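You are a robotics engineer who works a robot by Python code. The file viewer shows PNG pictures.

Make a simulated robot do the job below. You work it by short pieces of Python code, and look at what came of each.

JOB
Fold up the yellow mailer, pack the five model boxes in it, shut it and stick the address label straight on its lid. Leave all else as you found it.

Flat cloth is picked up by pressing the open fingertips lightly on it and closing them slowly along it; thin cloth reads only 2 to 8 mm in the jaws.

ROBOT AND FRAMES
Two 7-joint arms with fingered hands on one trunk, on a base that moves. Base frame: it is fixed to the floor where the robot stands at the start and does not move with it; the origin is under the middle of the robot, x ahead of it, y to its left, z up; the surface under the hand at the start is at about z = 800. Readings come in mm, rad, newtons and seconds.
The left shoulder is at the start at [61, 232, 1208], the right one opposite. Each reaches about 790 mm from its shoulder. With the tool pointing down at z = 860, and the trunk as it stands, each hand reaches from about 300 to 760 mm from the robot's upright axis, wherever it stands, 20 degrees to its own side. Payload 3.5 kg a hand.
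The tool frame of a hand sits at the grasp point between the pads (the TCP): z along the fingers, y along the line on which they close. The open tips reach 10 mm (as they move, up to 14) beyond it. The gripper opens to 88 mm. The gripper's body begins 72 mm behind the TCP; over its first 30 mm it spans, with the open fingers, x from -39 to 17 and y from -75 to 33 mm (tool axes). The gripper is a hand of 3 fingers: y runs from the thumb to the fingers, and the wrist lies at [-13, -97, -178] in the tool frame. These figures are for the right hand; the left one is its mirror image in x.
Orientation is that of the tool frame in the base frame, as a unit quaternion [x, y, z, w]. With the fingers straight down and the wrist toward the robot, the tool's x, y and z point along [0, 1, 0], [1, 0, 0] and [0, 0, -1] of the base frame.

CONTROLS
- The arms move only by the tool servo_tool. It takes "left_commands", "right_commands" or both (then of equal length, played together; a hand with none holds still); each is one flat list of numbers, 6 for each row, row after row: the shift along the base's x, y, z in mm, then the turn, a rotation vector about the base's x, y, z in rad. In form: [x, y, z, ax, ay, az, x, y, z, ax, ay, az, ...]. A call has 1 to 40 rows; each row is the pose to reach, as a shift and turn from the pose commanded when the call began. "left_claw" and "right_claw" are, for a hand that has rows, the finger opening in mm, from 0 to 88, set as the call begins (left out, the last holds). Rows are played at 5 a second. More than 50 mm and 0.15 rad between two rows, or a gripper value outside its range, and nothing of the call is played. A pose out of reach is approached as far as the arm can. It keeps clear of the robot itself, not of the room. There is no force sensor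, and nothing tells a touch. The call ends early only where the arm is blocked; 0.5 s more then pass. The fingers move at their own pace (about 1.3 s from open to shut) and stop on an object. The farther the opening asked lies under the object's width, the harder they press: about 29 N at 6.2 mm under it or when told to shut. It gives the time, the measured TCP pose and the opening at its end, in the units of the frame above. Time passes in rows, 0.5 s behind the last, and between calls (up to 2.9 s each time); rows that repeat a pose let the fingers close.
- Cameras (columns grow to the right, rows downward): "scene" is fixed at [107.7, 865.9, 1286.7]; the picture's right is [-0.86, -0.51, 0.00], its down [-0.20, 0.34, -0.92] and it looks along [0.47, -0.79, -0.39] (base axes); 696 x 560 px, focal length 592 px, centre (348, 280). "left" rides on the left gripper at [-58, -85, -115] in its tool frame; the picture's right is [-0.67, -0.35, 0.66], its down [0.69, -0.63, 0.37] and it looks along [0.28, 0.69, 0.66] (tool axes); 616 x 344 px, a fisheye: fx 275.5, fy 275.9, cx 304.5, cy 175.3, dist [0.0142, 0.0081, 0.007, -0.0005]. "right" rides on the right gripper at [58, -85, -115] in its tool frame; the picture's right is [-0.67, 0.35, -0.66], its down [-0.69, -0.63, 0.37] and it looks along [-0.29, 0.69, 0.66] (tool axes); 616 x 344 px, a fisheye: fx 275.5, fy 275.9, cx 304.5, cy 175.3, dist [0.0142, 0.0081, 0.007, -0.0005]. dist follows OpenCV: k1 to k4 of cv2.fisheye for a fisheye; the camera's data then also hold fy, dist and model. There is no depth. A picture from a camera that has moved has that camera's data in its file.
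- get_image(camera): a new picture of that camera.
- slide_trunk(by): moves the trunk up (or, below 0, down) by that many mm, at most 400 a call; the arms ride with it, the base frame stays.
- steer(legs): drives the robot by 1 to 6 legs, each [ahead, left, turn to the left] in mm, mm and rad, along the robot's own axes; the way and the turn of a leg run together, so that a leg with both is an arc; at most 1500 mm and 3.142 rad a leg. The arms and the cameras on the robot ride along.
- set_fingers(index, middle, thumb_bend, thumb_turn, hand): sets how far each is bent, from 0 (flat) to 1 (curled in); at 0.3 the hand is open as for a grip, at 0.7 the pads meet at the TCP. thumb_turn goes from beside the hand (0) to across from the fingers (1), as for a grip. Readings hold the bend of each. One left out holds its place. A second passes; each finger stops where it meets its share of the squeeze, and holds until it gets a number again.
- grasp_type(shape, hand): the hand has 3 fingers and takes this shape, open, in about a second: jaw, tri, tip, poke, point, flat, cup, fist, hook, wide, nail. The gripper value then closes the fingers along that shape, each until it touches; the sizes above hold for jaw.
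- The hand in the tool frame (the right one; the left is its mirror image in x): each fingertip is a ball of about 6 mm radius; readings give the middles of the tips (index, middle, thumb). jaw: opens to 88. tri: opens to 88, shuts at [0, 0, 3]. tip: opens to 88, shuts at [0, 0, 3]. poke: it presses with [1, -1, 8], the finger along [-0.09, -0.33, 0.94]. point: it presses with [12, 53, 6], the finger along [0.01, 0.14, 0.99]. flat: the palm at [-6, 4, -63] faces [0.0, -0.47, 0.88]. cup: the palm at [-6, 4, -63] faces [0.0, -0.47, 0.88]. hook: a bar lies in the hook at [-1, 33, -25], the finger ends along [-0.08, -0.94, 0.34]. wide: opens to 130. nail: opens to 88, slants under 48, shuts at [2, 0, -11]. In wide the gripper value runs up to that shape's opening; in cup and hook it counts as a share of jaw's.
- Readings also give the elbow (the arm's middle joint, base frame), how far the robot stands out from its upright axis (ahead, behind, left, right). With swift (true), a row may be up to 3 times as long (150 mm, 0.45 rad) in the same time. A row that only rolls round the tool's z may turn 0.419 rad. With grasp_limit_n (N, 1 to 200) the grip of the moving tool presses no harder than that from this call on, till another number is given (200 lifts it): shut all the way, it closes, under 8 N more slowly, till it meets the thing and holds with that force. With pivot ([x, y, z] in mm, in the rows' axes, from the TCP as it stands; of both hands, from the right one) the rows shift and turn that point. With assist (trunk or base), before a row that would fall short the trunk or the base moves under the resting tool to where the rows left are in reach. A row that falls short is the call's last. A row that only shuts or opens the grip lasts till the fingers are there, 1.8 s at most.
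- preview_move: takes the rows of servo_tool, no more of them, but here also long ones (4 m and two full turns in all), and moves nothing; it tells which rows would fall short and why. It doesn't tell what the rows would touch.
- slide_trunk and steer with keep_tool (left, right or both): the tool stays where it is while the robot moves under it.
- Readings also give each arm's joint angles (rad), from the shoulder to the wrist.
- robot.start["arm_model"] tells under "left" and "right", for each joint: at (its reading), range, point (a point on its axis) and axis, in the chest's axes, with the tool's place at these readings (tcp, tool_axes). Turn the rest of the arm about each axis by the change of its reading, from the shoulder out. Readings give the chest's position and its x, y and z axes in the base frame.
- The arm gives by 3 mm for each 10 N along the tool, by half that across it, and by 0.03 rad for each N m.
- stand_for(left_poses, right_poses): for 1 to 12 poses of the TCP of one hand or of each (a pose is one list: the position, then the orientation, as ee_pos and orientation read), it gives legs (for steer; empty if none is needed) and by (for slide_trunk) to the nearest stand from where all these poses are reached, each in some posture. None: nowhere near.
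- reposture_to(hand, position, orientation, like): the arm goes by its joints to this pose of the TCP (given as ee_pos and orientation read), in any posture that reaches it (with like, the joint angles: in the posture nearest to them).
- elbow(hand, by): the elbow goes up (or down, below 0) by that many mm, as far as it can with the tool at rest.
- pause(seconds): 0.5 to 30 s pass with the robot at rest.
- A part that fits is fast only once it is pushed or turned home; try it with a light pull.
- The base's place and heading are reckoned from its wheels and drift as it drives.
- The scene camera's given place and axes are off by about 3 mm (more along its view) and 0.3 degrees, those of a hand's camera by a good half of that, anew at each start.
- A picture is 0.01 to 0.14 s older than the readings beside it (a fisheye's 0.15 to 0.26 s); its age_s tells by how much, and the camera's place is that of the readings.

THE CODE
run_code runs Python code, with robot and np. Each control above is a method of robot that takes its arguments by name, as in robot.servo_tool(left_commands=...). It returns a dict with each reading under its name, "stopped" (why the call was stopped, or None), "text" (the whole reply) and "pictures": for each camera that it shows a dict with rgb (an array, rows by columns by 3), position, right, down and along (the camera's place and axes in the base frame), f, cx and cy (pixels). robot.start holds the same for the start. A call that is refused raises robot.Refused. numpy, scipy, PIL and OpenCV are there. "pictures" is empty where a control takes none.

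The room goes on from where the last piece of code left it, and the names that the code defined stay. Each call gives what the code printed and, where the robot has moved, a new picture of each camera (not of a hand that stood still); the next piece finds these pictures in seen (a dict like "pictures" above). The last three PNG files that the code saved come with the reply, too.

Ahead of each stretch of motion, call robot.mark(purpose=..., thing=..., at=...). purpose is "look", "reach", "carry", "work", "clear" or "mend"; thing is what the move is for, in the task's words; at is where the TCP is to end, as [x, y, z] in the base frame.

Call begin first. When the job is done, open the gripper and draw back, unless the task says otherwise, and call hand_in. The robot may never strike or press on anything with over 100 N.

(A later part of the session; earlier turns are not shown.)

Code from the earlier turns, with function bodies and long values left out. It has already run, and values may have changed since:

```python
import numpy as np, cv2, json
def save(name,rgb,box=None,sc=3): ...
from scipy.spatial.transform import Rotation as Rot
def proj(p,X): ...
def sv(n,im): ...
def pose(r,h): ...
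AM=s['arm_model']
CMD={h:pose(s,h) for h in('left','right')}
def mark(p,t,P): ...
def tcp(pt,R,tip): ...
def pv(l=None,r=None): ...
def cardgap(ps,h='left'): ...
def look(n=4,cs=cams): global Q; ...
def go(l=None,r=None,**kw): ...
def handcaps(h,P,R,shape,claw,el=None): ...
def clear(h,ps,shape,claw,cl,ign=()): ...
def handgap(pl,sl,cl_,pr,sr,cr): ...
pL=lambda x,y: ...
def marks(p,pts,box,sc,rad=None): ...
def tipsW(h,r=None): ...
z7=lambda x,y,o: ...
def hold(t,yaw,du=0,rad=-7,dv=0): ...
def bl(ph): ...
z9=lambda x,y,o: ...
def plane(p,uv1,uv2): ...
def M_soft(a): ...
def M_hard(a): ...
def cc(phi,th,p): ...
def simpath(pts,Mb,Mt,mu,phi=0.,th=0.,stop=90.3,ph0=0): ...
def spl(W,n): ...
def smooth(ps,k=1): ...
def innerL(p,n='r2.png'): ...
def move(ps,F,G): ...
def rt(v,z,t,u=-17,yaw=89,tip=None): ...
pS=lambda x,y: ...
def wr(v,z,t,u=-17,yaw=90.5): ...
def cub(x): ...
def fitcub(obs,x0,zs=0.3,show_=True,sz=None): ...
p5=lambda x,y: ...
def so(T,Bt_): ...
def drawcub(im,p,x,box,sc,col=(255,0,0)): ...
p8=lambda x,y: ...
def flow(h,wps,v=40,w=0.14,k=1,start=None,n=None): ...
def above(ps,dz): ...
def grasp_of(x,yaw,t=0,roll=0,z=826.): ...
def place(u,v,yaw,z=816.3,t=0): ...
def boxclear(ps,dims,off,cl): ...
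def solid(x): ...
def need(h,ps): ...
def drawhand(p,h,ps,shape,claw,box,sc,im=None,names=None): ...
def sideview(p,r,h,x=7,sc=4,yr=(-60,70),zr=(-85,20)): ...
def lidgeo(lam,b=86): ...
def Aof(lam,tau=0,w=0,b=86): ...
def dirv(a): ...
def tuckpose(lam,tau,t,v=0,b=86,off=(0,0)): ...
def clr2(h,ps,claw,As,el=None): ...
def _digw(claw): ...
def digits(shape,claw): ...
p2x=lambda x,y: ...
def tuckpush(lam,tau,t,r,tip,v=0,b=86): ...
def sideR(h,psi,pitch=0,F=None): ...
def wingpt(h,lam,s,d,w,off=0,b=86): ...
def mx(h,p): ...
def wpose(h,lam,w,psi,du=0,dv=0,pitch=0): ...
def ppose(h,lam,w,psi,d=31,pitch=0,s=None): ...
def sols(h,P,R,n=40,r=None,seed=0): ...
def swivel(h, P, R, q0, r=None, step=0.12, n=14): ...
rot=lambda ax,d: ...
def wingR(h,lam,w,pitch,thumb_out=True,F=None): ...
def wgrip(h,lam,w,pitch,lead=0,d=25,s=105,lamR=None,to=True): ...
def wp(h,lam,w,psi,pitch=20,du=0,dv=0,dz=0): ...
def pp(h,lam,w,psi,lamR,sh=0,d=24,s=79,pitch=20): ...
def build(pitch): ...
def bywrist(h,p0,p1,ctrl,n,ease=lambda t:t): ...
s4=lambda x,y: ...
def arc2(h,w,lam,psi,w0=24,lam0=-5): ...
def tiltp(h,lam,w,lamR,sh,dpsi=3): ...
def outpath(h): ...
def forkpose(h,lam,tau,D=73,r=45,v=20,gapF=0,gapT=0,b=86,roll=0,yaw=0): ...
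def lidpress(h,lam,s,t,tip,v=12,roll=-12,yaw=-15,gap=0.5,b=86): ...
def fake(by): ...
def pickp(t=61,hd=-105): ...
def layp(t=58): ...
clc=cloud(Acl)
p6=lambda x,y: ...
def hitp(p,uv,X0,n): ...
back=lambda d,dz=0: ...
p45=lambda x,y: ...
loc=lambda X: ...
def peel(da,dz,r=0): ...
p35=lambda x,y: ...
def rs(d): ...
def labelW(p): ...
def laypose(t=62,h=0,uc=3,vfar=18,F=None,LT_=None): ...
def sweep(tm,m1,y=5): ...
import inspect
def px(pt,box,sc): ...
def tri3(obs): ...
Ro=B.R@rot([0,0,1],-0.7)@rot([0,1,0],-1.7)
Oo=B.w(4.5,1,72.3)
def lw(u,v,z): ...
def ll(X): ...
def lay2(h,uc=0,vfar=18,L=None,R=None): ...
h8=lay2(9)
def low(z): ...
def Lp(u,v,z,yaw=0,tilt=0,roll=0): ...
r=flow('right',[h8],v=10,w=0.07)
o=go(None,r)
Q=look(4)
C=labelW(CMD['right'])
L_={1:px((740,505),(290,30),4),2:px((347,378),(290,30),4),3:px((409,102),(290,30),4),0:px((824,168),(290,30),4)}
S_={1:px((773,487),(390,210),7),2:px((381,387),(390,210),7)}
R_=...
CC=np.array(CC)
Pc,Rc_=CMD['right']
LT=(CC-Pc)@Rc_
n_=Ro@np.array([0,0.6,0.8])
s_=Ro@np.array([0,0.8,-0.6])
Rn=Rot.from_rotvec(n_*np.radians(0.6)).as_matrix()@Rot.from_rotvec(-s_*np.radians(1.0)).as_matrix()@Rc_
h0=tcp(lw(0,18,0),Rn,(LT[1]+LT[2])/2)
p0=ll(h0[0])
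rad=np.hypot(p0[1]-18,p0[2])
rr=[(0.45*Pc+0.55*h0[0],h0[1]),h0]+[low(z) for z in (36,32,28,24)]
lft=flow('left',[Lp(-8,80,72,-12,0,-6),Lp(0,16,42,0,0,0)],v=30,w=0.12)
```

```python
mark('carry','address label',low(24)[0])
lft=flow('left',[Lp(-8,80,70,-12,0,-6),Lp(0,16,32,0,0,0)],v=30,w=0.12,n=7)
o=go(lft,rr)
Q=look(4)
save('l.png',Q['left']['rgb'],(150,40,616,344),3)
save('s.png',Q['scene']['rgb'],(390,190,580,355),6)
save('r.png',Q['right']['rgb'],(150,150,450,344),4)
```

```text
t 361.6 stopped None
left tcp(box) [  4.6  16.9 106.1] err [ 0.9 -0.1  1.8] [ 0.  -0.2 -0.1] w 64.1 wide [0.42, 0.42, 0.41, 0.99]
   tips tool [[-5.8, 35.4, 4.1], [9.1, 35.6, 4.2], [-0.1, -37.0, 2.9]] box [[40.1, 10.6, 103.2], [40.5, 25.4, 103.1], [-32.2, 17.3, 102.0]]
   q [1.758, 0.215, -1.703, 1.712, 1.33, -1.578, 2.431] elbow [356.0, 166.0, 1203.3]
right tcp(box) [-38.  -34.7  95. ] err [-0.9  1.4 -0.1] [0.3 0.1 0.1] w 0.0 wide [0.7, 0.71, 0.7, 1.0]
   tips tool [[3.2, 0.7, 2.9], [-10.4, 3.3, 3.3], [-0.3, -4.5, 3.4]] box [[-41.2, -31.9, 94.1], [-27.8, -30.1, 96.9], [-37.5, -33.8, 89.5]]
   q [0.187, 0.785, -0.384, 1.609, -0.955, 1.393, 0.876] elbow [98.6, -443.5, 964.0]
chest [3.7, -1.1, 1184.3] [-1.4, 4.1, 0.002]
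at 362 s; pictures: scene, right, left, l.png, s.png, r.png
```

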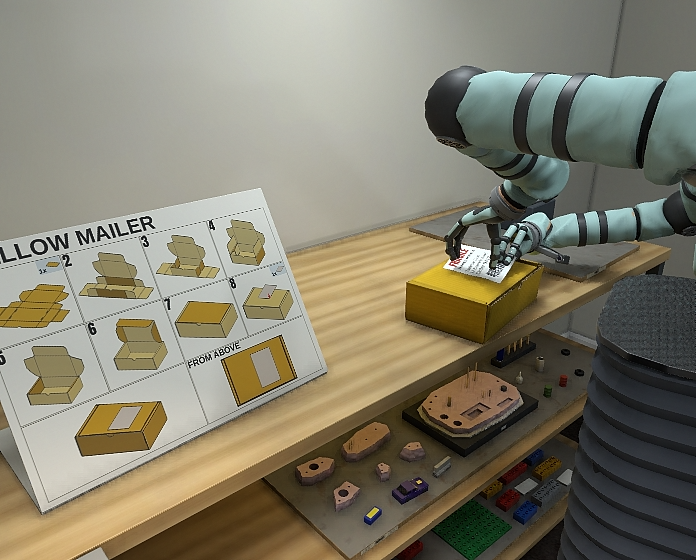

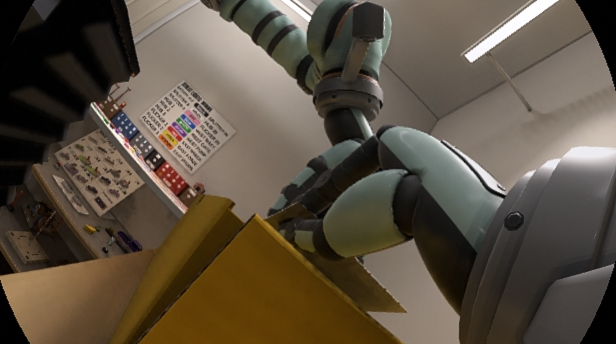

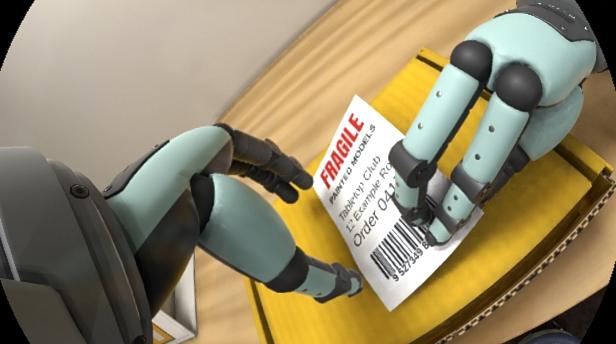

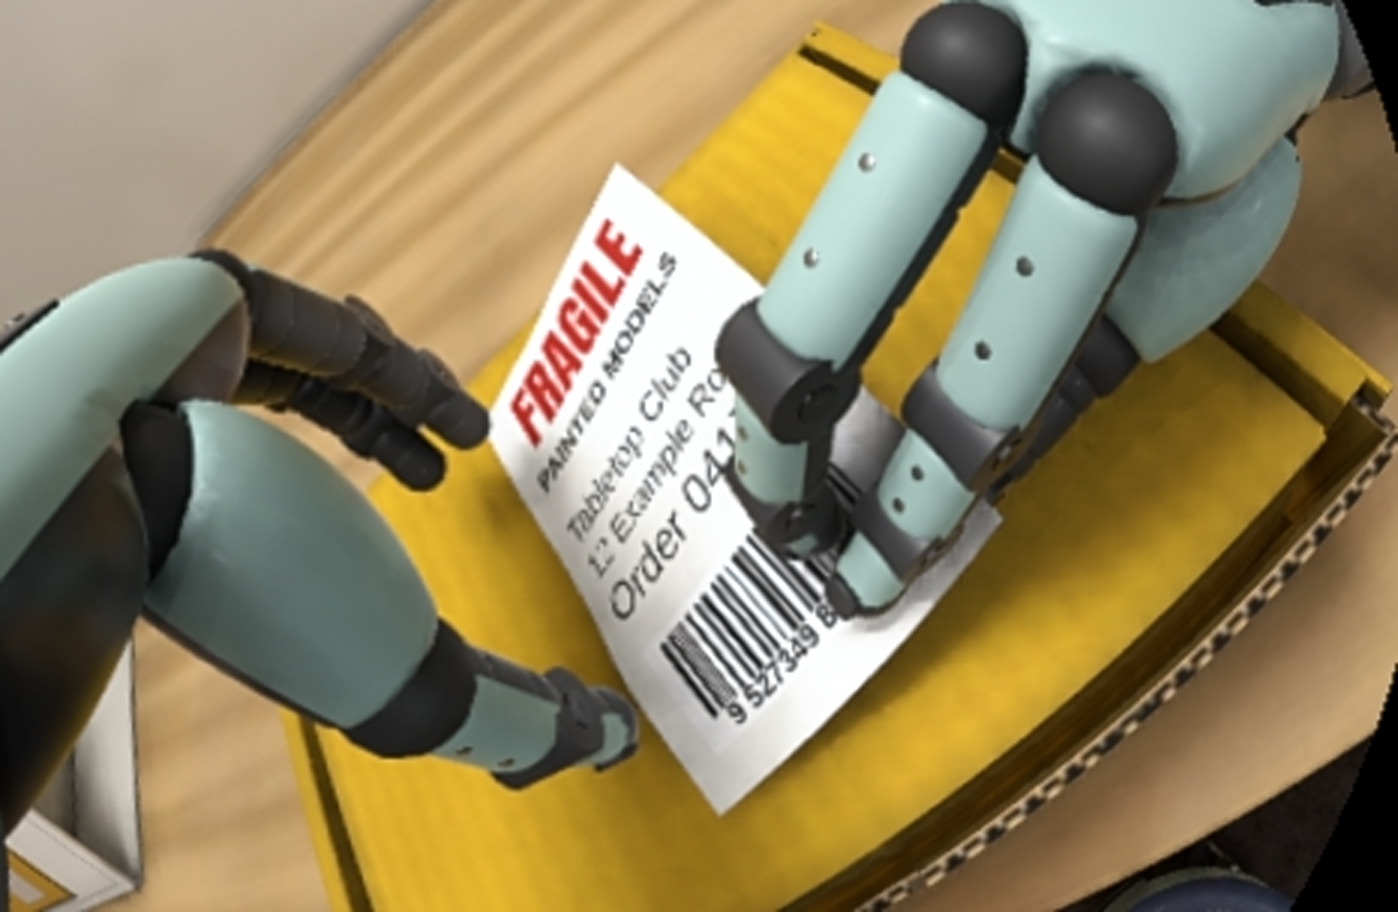

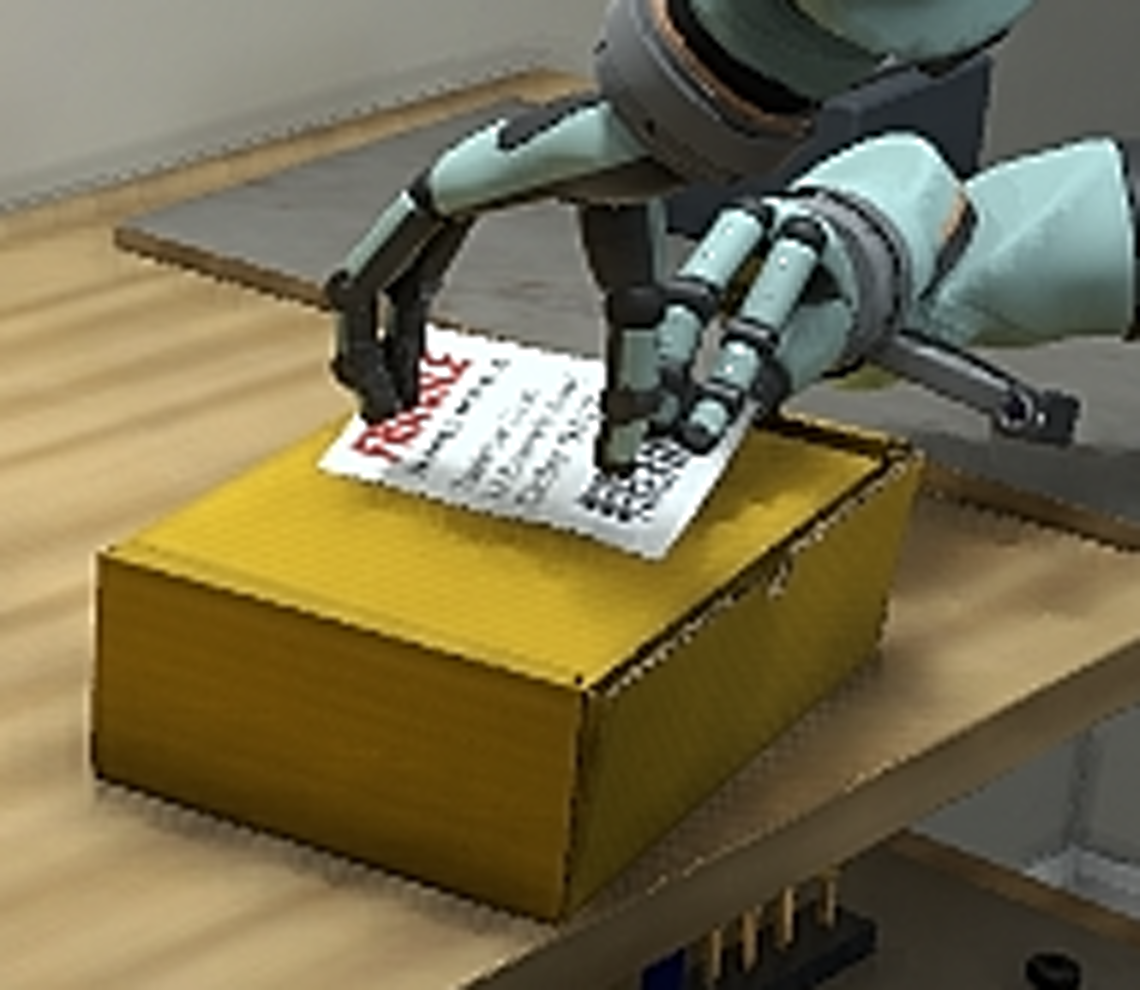

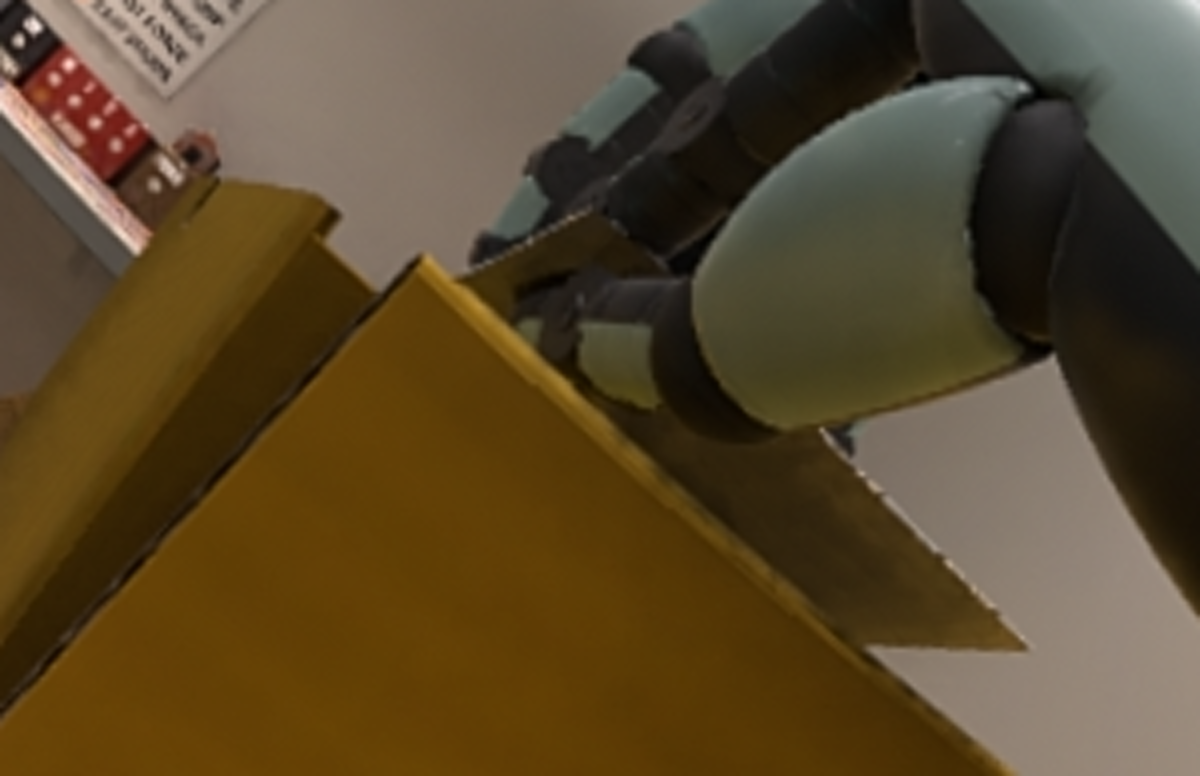

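```python
L_={1:px((721,816),(150,40),3),2:px((488,422),(150,40),3),3:px((617,163),(150,40),3),0:px((1003,517),(150,40),3)}
S_={1:px((663,560),(390,190),6),2:px((317,466),(390,190),6)}
R_={0:px((590,210),(150,150),4),3:px((1030,650),(150,150),4)}
CC=[]
for i in range(4):
    obs=[(Q[c],D[i]) for c,D in (('left',L_),('scene',S_),('right',R_)) if i in D]
    X,e=tri3(obs); CC.append(X); print(i,np.round(ll(X),1),e)
CC=np.array(CC)
print([round(float(np.linalg.norm(CC[i]-CC[(i+1)%4])),1) for i in range(4)])
def topl(p,ur=(-95,95),vr=(-135,135),sc=4,z=0):
    us=np.arange(ur[1],ur[0],-1/sc); vs=np.arange(vr[1],vr[0],-1/sc); V,U=np.meshgrid(vs,us)
    X=Oo+np.stack([U,V,np.full_like(U,z)],-1)@Ro.T; uv=proj(p,X).astype(np.float32)
    im=cv2.remap(p['rgb'],uv[...,0],uv[...,1],cv2.INTER_CUBIC)
    for x in range(-75,76,25):
        r_=int((ur[1]-x)*sc); cv2.putText(im,str(x),(2,r_+4),0,0.4,(255,0,0),1)
        for y in range(-125,126,25):
            c=int((vr[1]-y)*sc); cv2.drawMarker(im,(c,r_),(0,0,255),cv2.MARKER_CROSS,5,1); cv2.putText(im,str(y),(c-14,12),0,0.4,(255,0,0),1)
    return im
sv('t.png',topl(Q['left'])); sv('t2.png',topl(Q['scene']))
```

```text
0 [-54.6 -53.6  31.3] [0.6, 1.1]
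1 [-57.1  15.3   2.2] [0.1, 1.3]
2 [57.2 17.2  1.2] [0.0, 0.5]
3 [ 58.2 -52.1  28.7] [0.4, 0.6]
[74.9, 114.3, 74.6, 112.9]
at 362 s; pictures: t.png, t2.png
```

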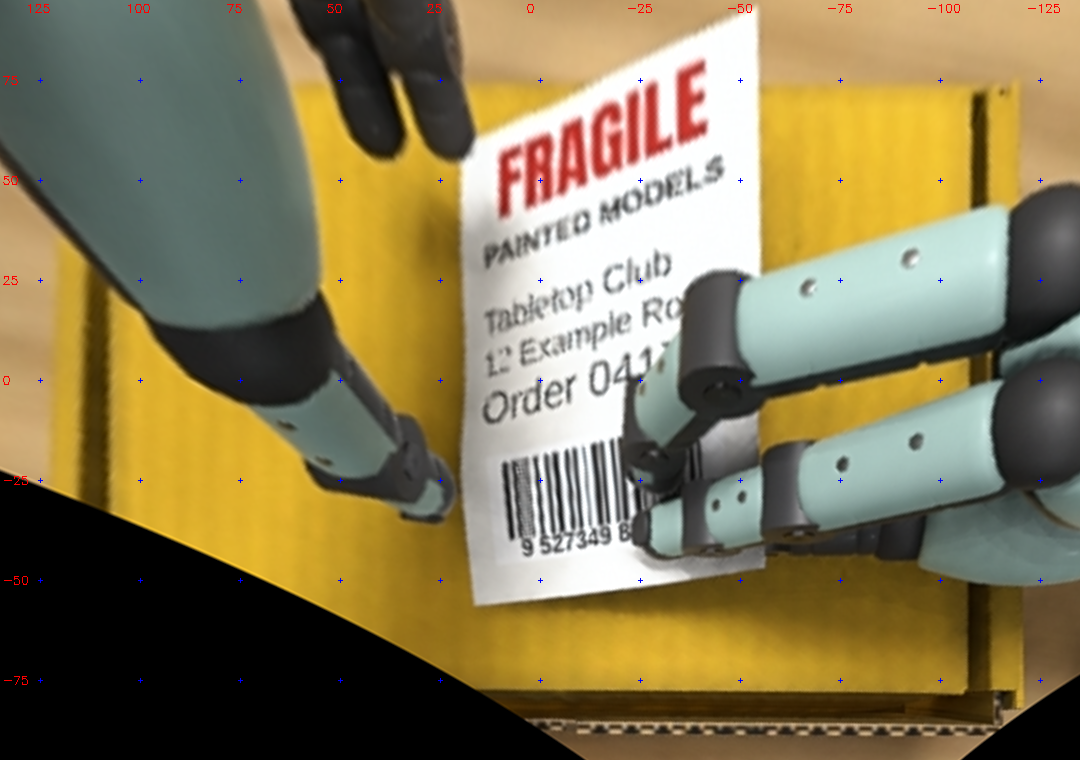

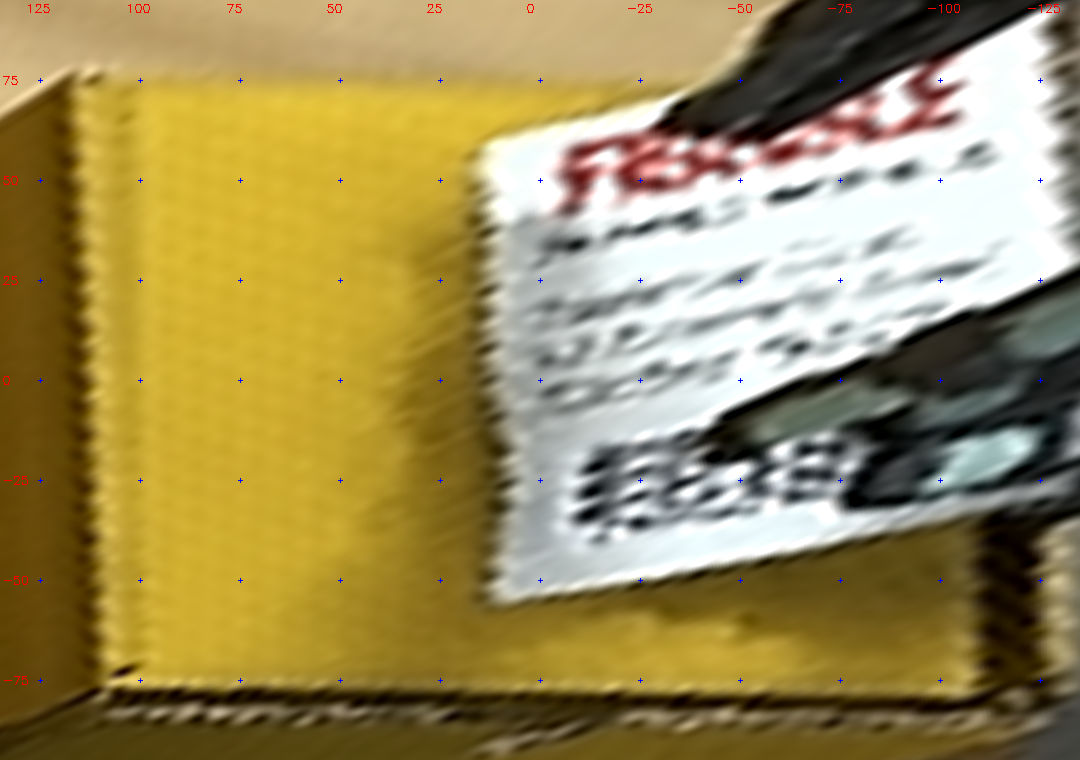

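```python
P,R=CMD['right']; Rz=Rot.from_rotvec(Ro[:,2]*np.radians(-1.3)).as_matrix(); c_=lw(0,-18,0)
pr=(c_+Rz@(P-c_),Rz@R)
lft=[Lp(0,9,24,0,0.5),Lp(0,4,17,0,1),Lp(0,3,11,0,1),Lp(0,3,7,0,1),Lp(0,3,4.5,0,1)]
print(handgap(lft,'wide',64,[pr],'wide',0))
mark('work','address label',lft[-1][0])
o=go(lft,[pr]*5)
Q=look(4)
print(np.round(ll(pose(o,'left')[0]),1),np.round(ll(tipsW('left')),1))
save('l.png',Q['left']['rgb'],(150,40,616,344),3)
save('s.png',Q['scene']['rgb'],(390,190,580,355),6)
sv('t.png',topl(Q['left']))
```

```text
[(26, 'th2', 'md1'), (20, 'th2', 'md1'), (18, 'th2', 'md1'), (18, 'th3', 'md1'), (17, 'th3', 'md1')]
t 363.1 stopped None
left tcp(box) [ 0.9  1.7 83.8] err [-3.5 -2.3  7. ] [-0.2  0.6 -0.2] w 48.0 wide [0.49, 0.47, 0.47, 1.0]
   tips tool [[-4.4, 28.1, 4.4], [9.3, 30.8, 2.8], [-0.3, -29.7, 3.0]] box [[29.1, -3.2, 80.5], [31.9, 10.5, 82.1], [-28.7, 1.9, 79.7]]
   q [1.712, 0.145, -1.721, 1.628, 1.283, -1.557, 2.426] elbow [354.2, 150.6, 1183.2]
right tcp(box) [-36.3 -33.8  96. ] err [1.2 1.4 0.9] [0.2 0.3 0.2] w 0.0 wide [0.7, 0.71, 0.7, 1.0]
   tips tool [[3.7, 2.1, 3.3], [-9.0, 3.7, 2.8], [0.0, -5.2, 2.1]] box [[-40.0, -29.8, 96.2], [-27.4, -29.6, 98.3], [-36.1, -34.3, 90.4]]
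   q [0.173, 0.78, -0.374, 1.62, -0.948, 1.365, 0.887] elbow [97.8, -442.1, 962.4]
chest [2.0, -1.3, 1183.9] [-1.4, 4.1, 0.002]
[-3.3  0.7 11.6] [[ 24.8  -3.9   7.4]
 [ 27.6   9.8   9. ]
 [-33.    0.5   8.4]]
at 363 s; pictures: scene, left, l.png, s.png, t.png
```

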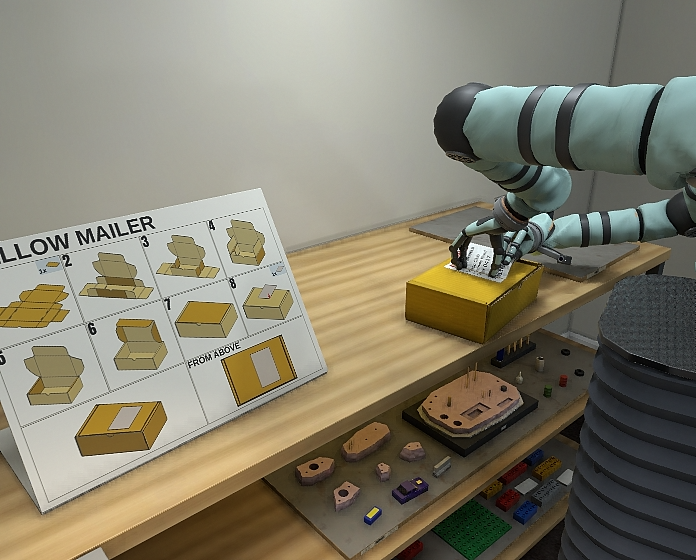

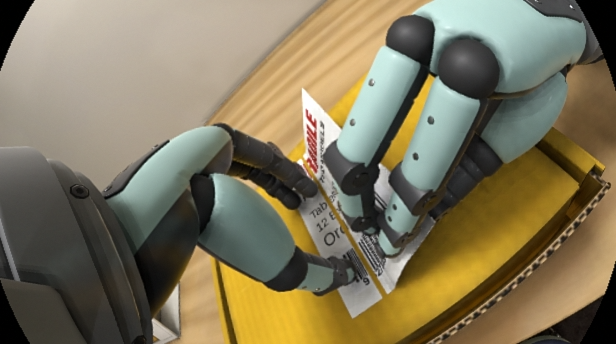

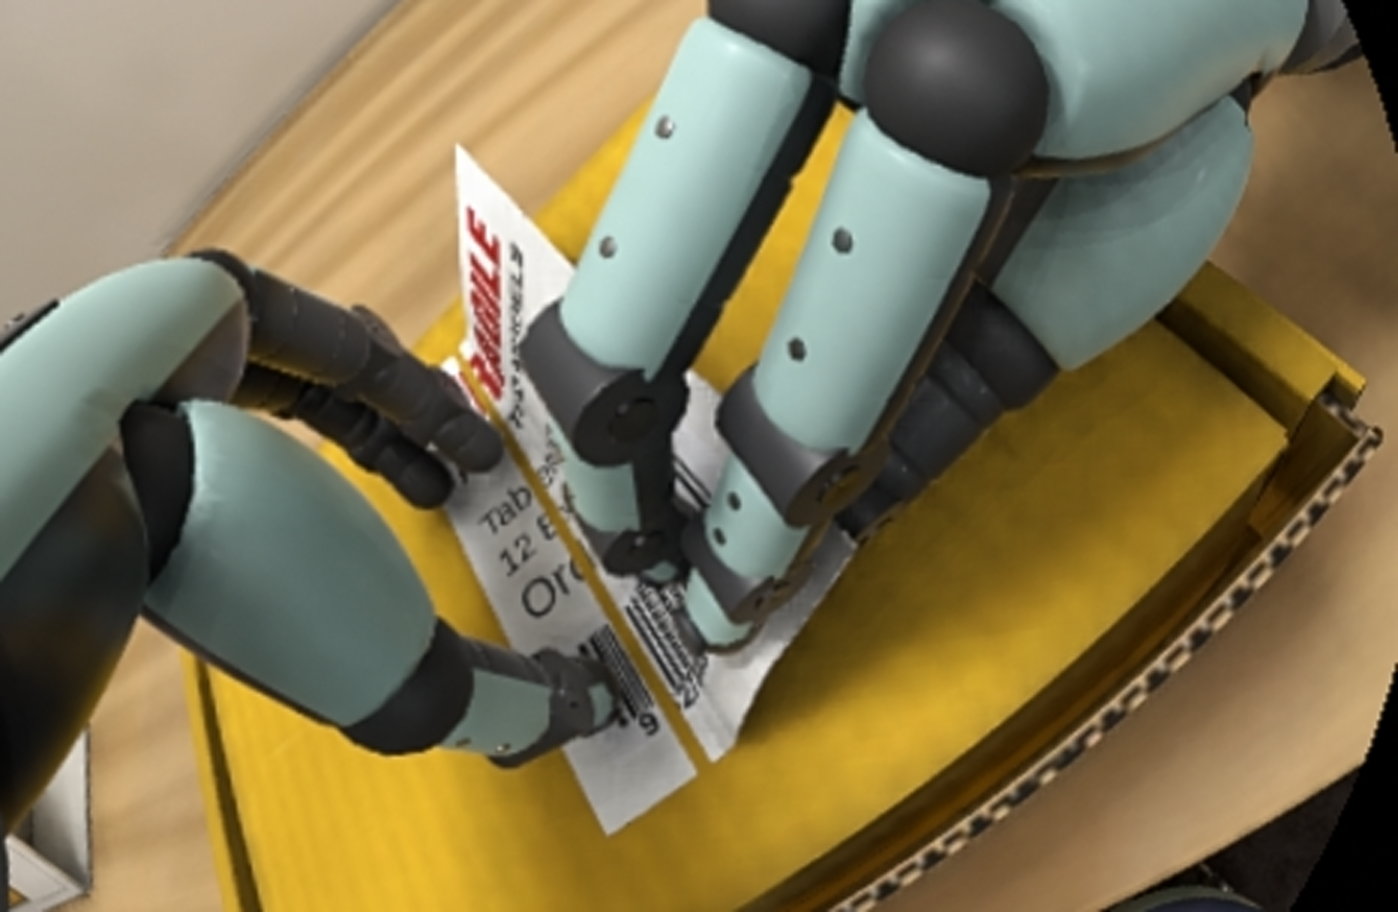

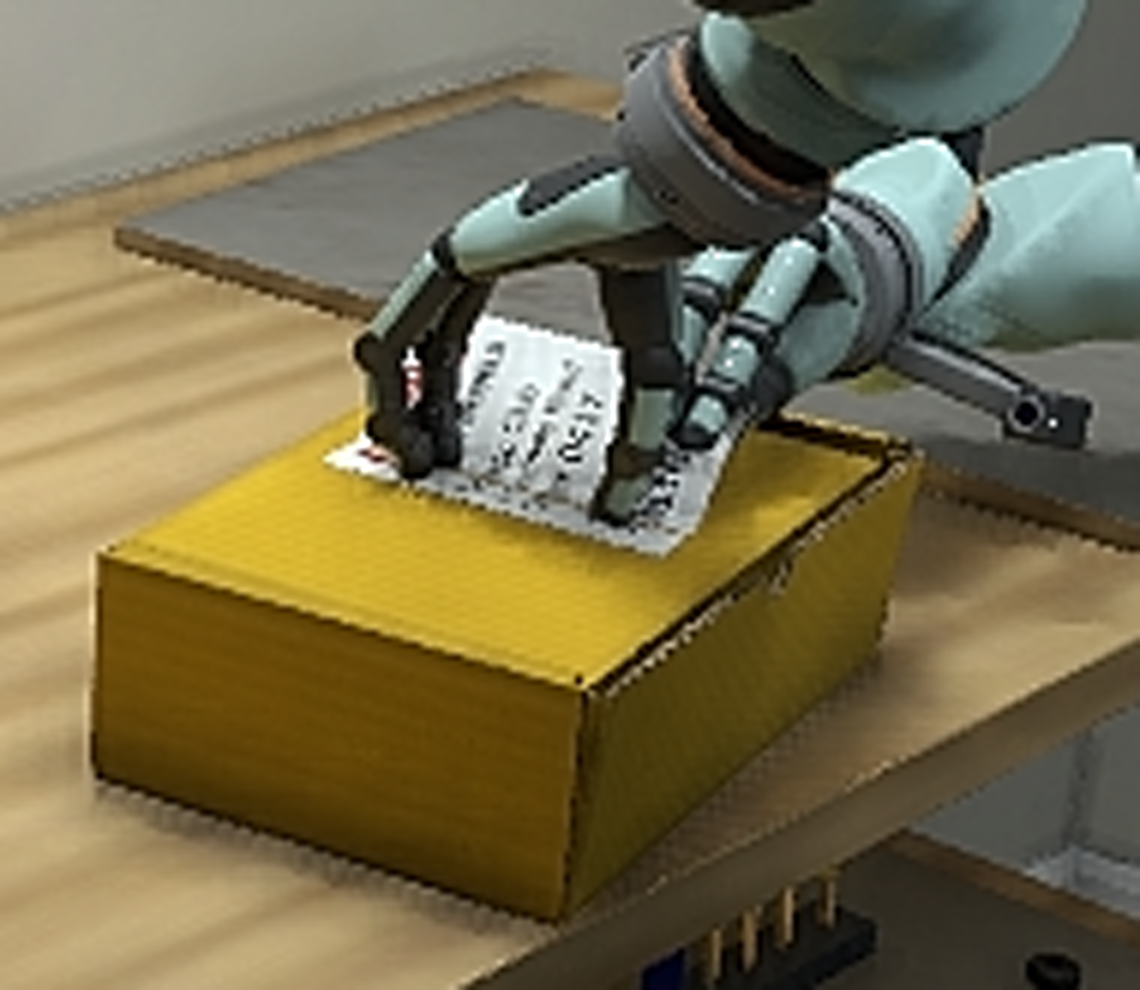

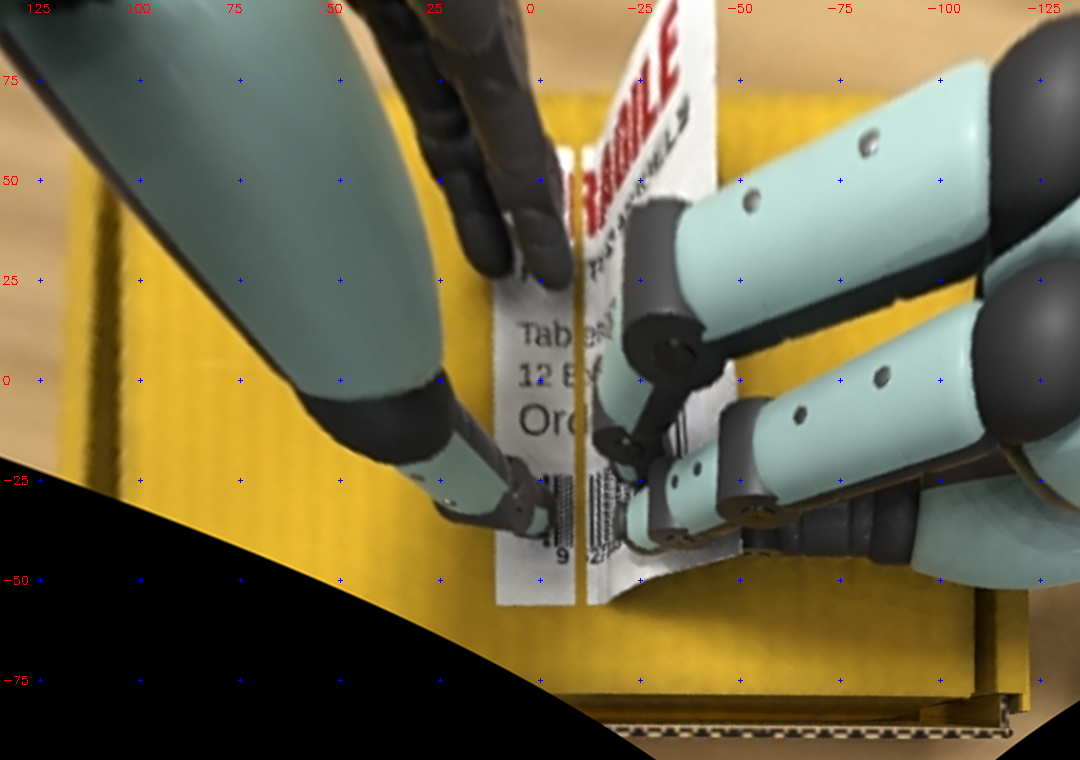

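```python
P,R=CMD['right']; p0=ll(P); print(p0)
rr=[(lw(p0[0],p0[1]-1,p0[2]+2),R),(lw(p0[0],p0[1]-4,p0[2]+4),R),(lw(p0[0],p0[1]-12,p0[2]+5),R),(lw(p0[0],p0[1]-25,p0[2]+5),R),(lw(p0[0],p0[1]-42,p0[2]+8),R),(lw(p0[0],p0[1]-60,p0[2]+14),R),(lw(p0[0],p0[1]-74,p0[2]+20),R)]
print(clear('right',rr,'wide',16,clc)); print(pv(None,rr))
print([ {n:round(min(a[2],b[2])-rd-800) for n,(a,b,rd) in handcaps('right',p[0],p[1],'wide',16).items() if n in('wrist','cam')} for p in rr[-2:]])
mark('clear','address label',rr[-1][0])
o=go([Lp(0,3,7,0,1)]*len(rr),rr,rc=16)
Q=look(4)
print(np.round(ll(pose(o,'left')[0]),1),np.round(ll(tipsW('left')),1))
save('l.png',Q['left']['rgb'],(150,40,616,344),3)
save('s.png',Q['scene']['rgb'],(390,190,580,355),6)
sv('t.png',topl(Q['left']))
```

```text
[-40.87118961 -36.70792618  24.        ]
[(3, 'th1', 'lid'), (5, 'th1', 'lid'), (6, 'th1', 'lid'), (6, 'th1', 'lid'), (9, 'th1', 'lid'), (15, 'th1', 'lid'), (19, 'th1', 'pR')]
every row is in reach
[{'wrist': 61, 'cam': 62}, {'wrist': 67, 'cam': 68}]
t 365.0 stopped None
left tcp(box) [ 2.8  1.2 83.8] err [-1.6 -2.8  4.5] [-0.   0.4 -0.2] w 59.8 wide [0.42, 0.43, 0.43, 0.99]
   tips tool [[-5.3, 36.8, 3.3], [9.0, 36.3, 3.4], [-1.0, -36.8, 3.3]] box [[39.6, -4.7, 82.0], [39.3, 9.6, 81.8], [-33.9, 0.8, 79.0]]
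   q [1.712, 0.147, -1.723, 1.634, 1.279, -1.56, 2.431] elbow [352.9, 152.3, 1184.9]
right tcp(box) [ -40.1 -109.5  114.3] err [-1.1 -0.3 -0.8] [0.2 0.3 0.2] w 16.1 wide [0.63, 0.64, 0.63, 1.0]
   tips tool [[4.6, 13.4, 2.5], [-8.7, 12.7, 3.1], [0.1, -15.0, 2.6]] box [[-45.1, -101.0, 124.8], [-31.8, -100.9, 124.5], [-39.6, -114.1, 99.8]]
   q [0.108, 0.925, -0.283, 1.581, -0.89, 1.55, 0.798] elbow [78.2, -475.9, 991.2]
chest [3.2, -2.1, 1184.5] [-1.4, 4.1, 0.002]
[-1.4  0.2 11.5] [[ 35.4  -5.3   8.6]
 [ 35.    9.    8.5]
 [-38.2  -0.7   7.9]]
at 365 s; pictures: scene, right, left, l.png, s.png, t.png
```

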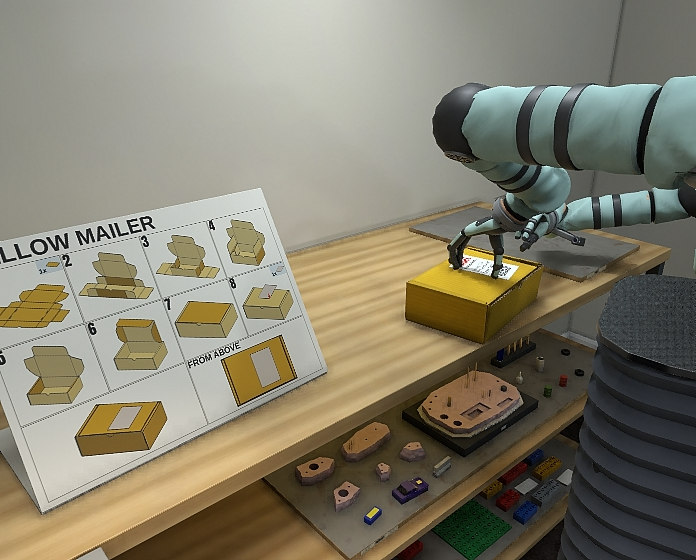

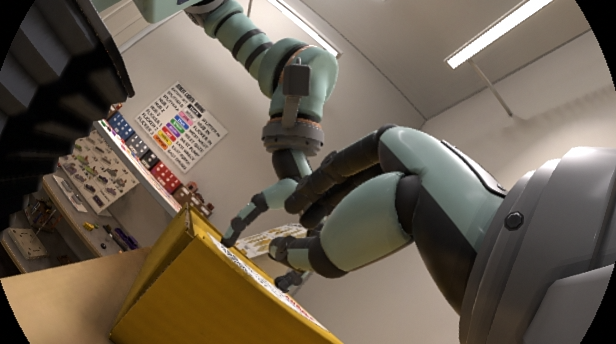

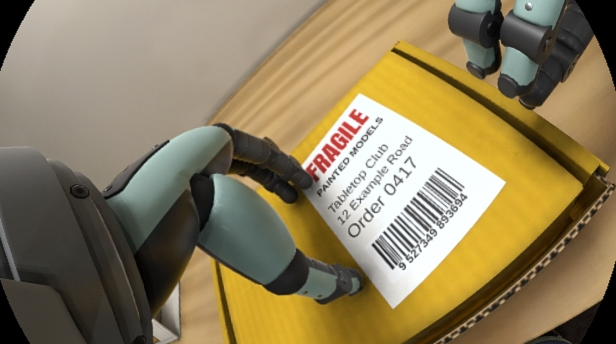

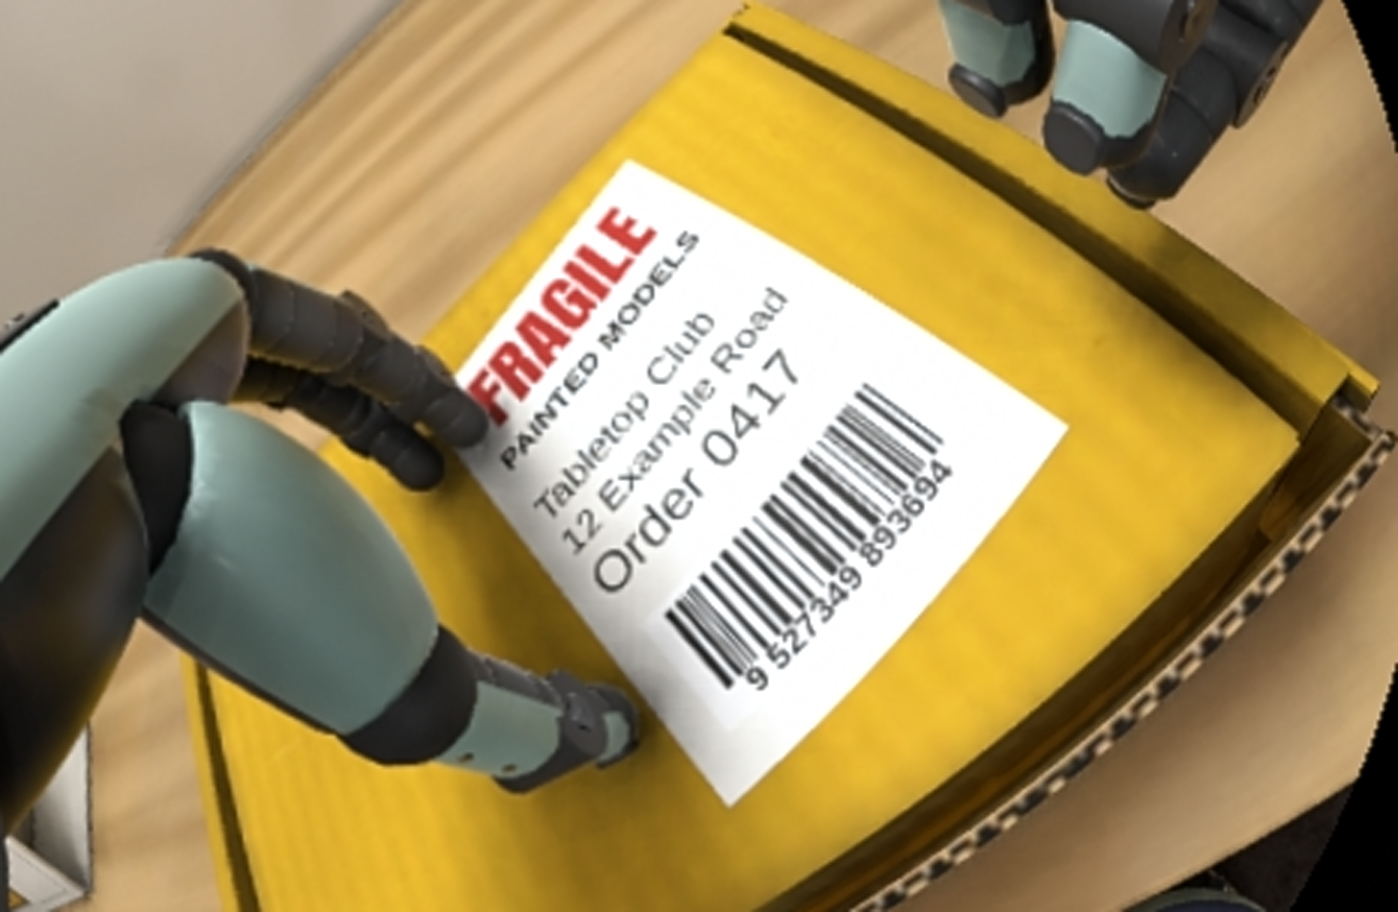

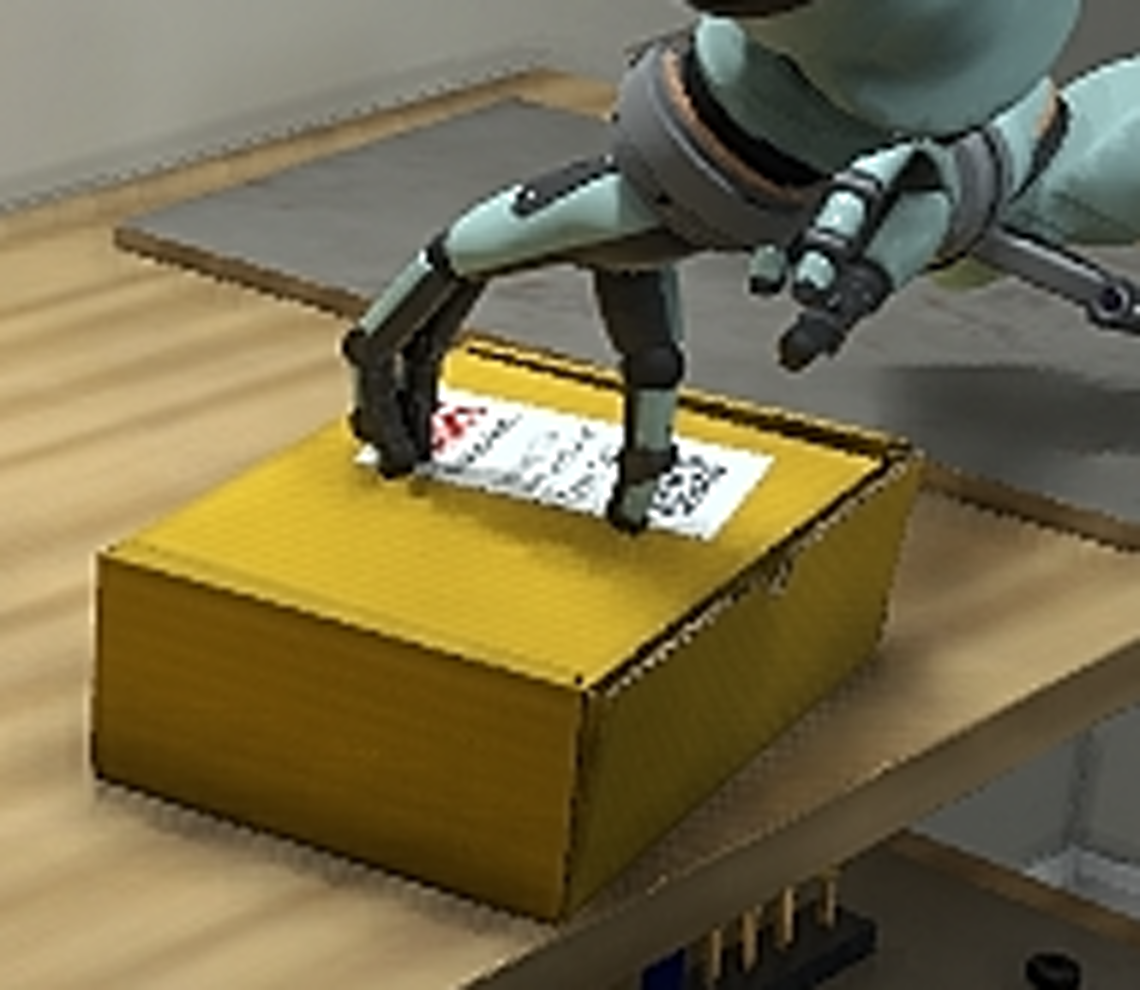

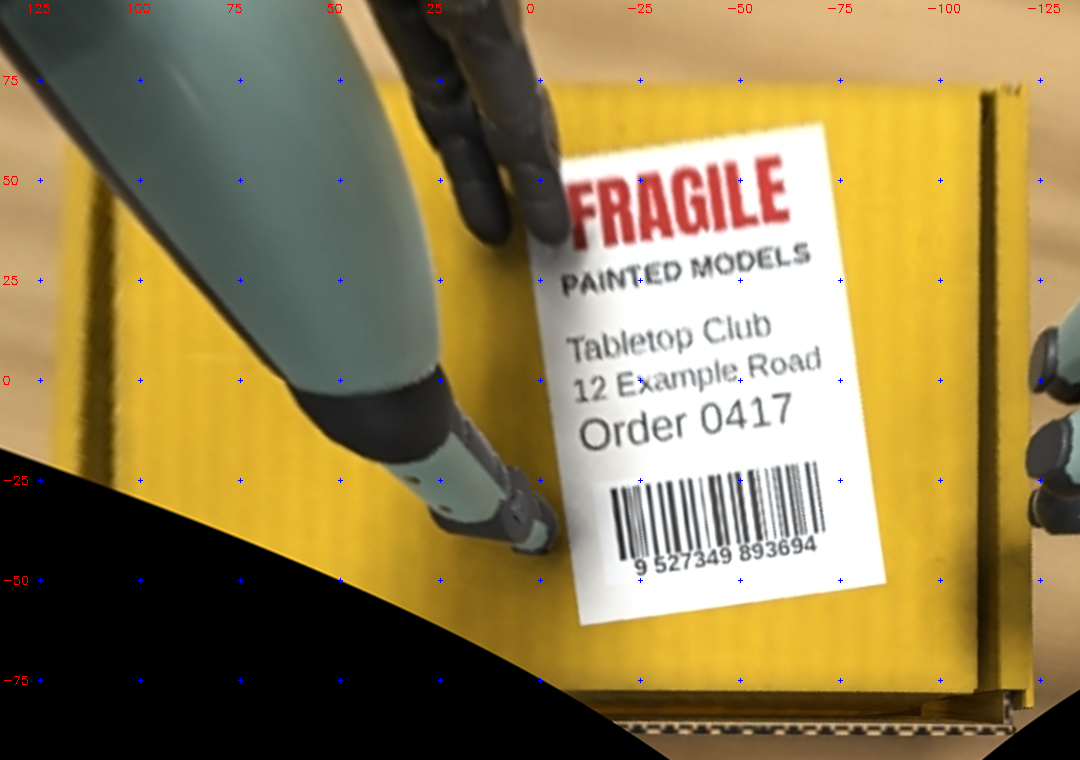

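```python
print(o['text']); print(np.round(AM['left']['range'],2))
T=tipsW('left')
sv('r.png',marks(Q['right'],T,(180,200,340,344),7,6))
sv('s.png',marks(Q['scene'],T,(440,240,530,290),12,6))
print(np.round(ll(Q['right']['position']),1),np.round(ll(Q['left']['position']),1))
```

```text
clock: 365.0
left_ee_pos: [416.8, -131.6, 883.8]
left_orientation: [0.748, 0.663, 0.013, 0.015]
left_grip_width: 59.8
left_shape: wide
left_bend: [0.42, 0.43, 0.43, 0.99]
left_fingertips: [[-5.3, 36.8, 3.3], [9.0, 36.3, 3.4], [-1.0, -36.8, 3.3]]
left_joint angles: [1.712, 0.147, -1.723, 1.634, 1.279, -1.56, 2.431]
left_elbow: [352.9, 152.3, 1184.9]
right_ee_pos: [362.7, -237.2, 914.3]
right_orientation: [0.036, 0.855, 0.516, 0.046]
right_grip_width: 16.1
right_shape: wide
right_bend: [0.63, 0.64, 0.63, 1.0]
right_fingertips: [[4.6, 13.4, 2.5], [-8.7, 12.7, 3.1], [0.1, -15.0, 2.6]]
right_joint angles: [0.108, 0.925, -0.283, 1.581, -0.89, 1.55, 0.798]
right_elbow: [78.2, -475.9, 991.2]
left joints allow a turn about the tool's z of: [1.222, -0.524]
right joints allow a turn about the tool's z of: [4.189, -6.283]
trunk travel left (down, up): [-260.0, 195.0]
robot x, y, heading: [-1.4, 4.1, 0.002]
stands out: [478.0, 230.0, 307.0, 547.0]
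chest position: [3.2, -2.1, 1184.5]
chest axes: [[0.9947, 0.0002, -0.1032], [0.0, 1.0, 0.0019], [0.1032, -0.0018, 0.9947]]
[[-1.15  2.97]
 [-0.4   2.57]
 [-2.57  2.57]
 [ 0.03  2.51]
 [-2.86  2.86]
 [-2.86  2.86]
 [-3.    3.  ]]
[-100.5 -253.9   20.2] [-88.6 -57.4 124.7]
at 365 s; pictures: r.png, s.png
```

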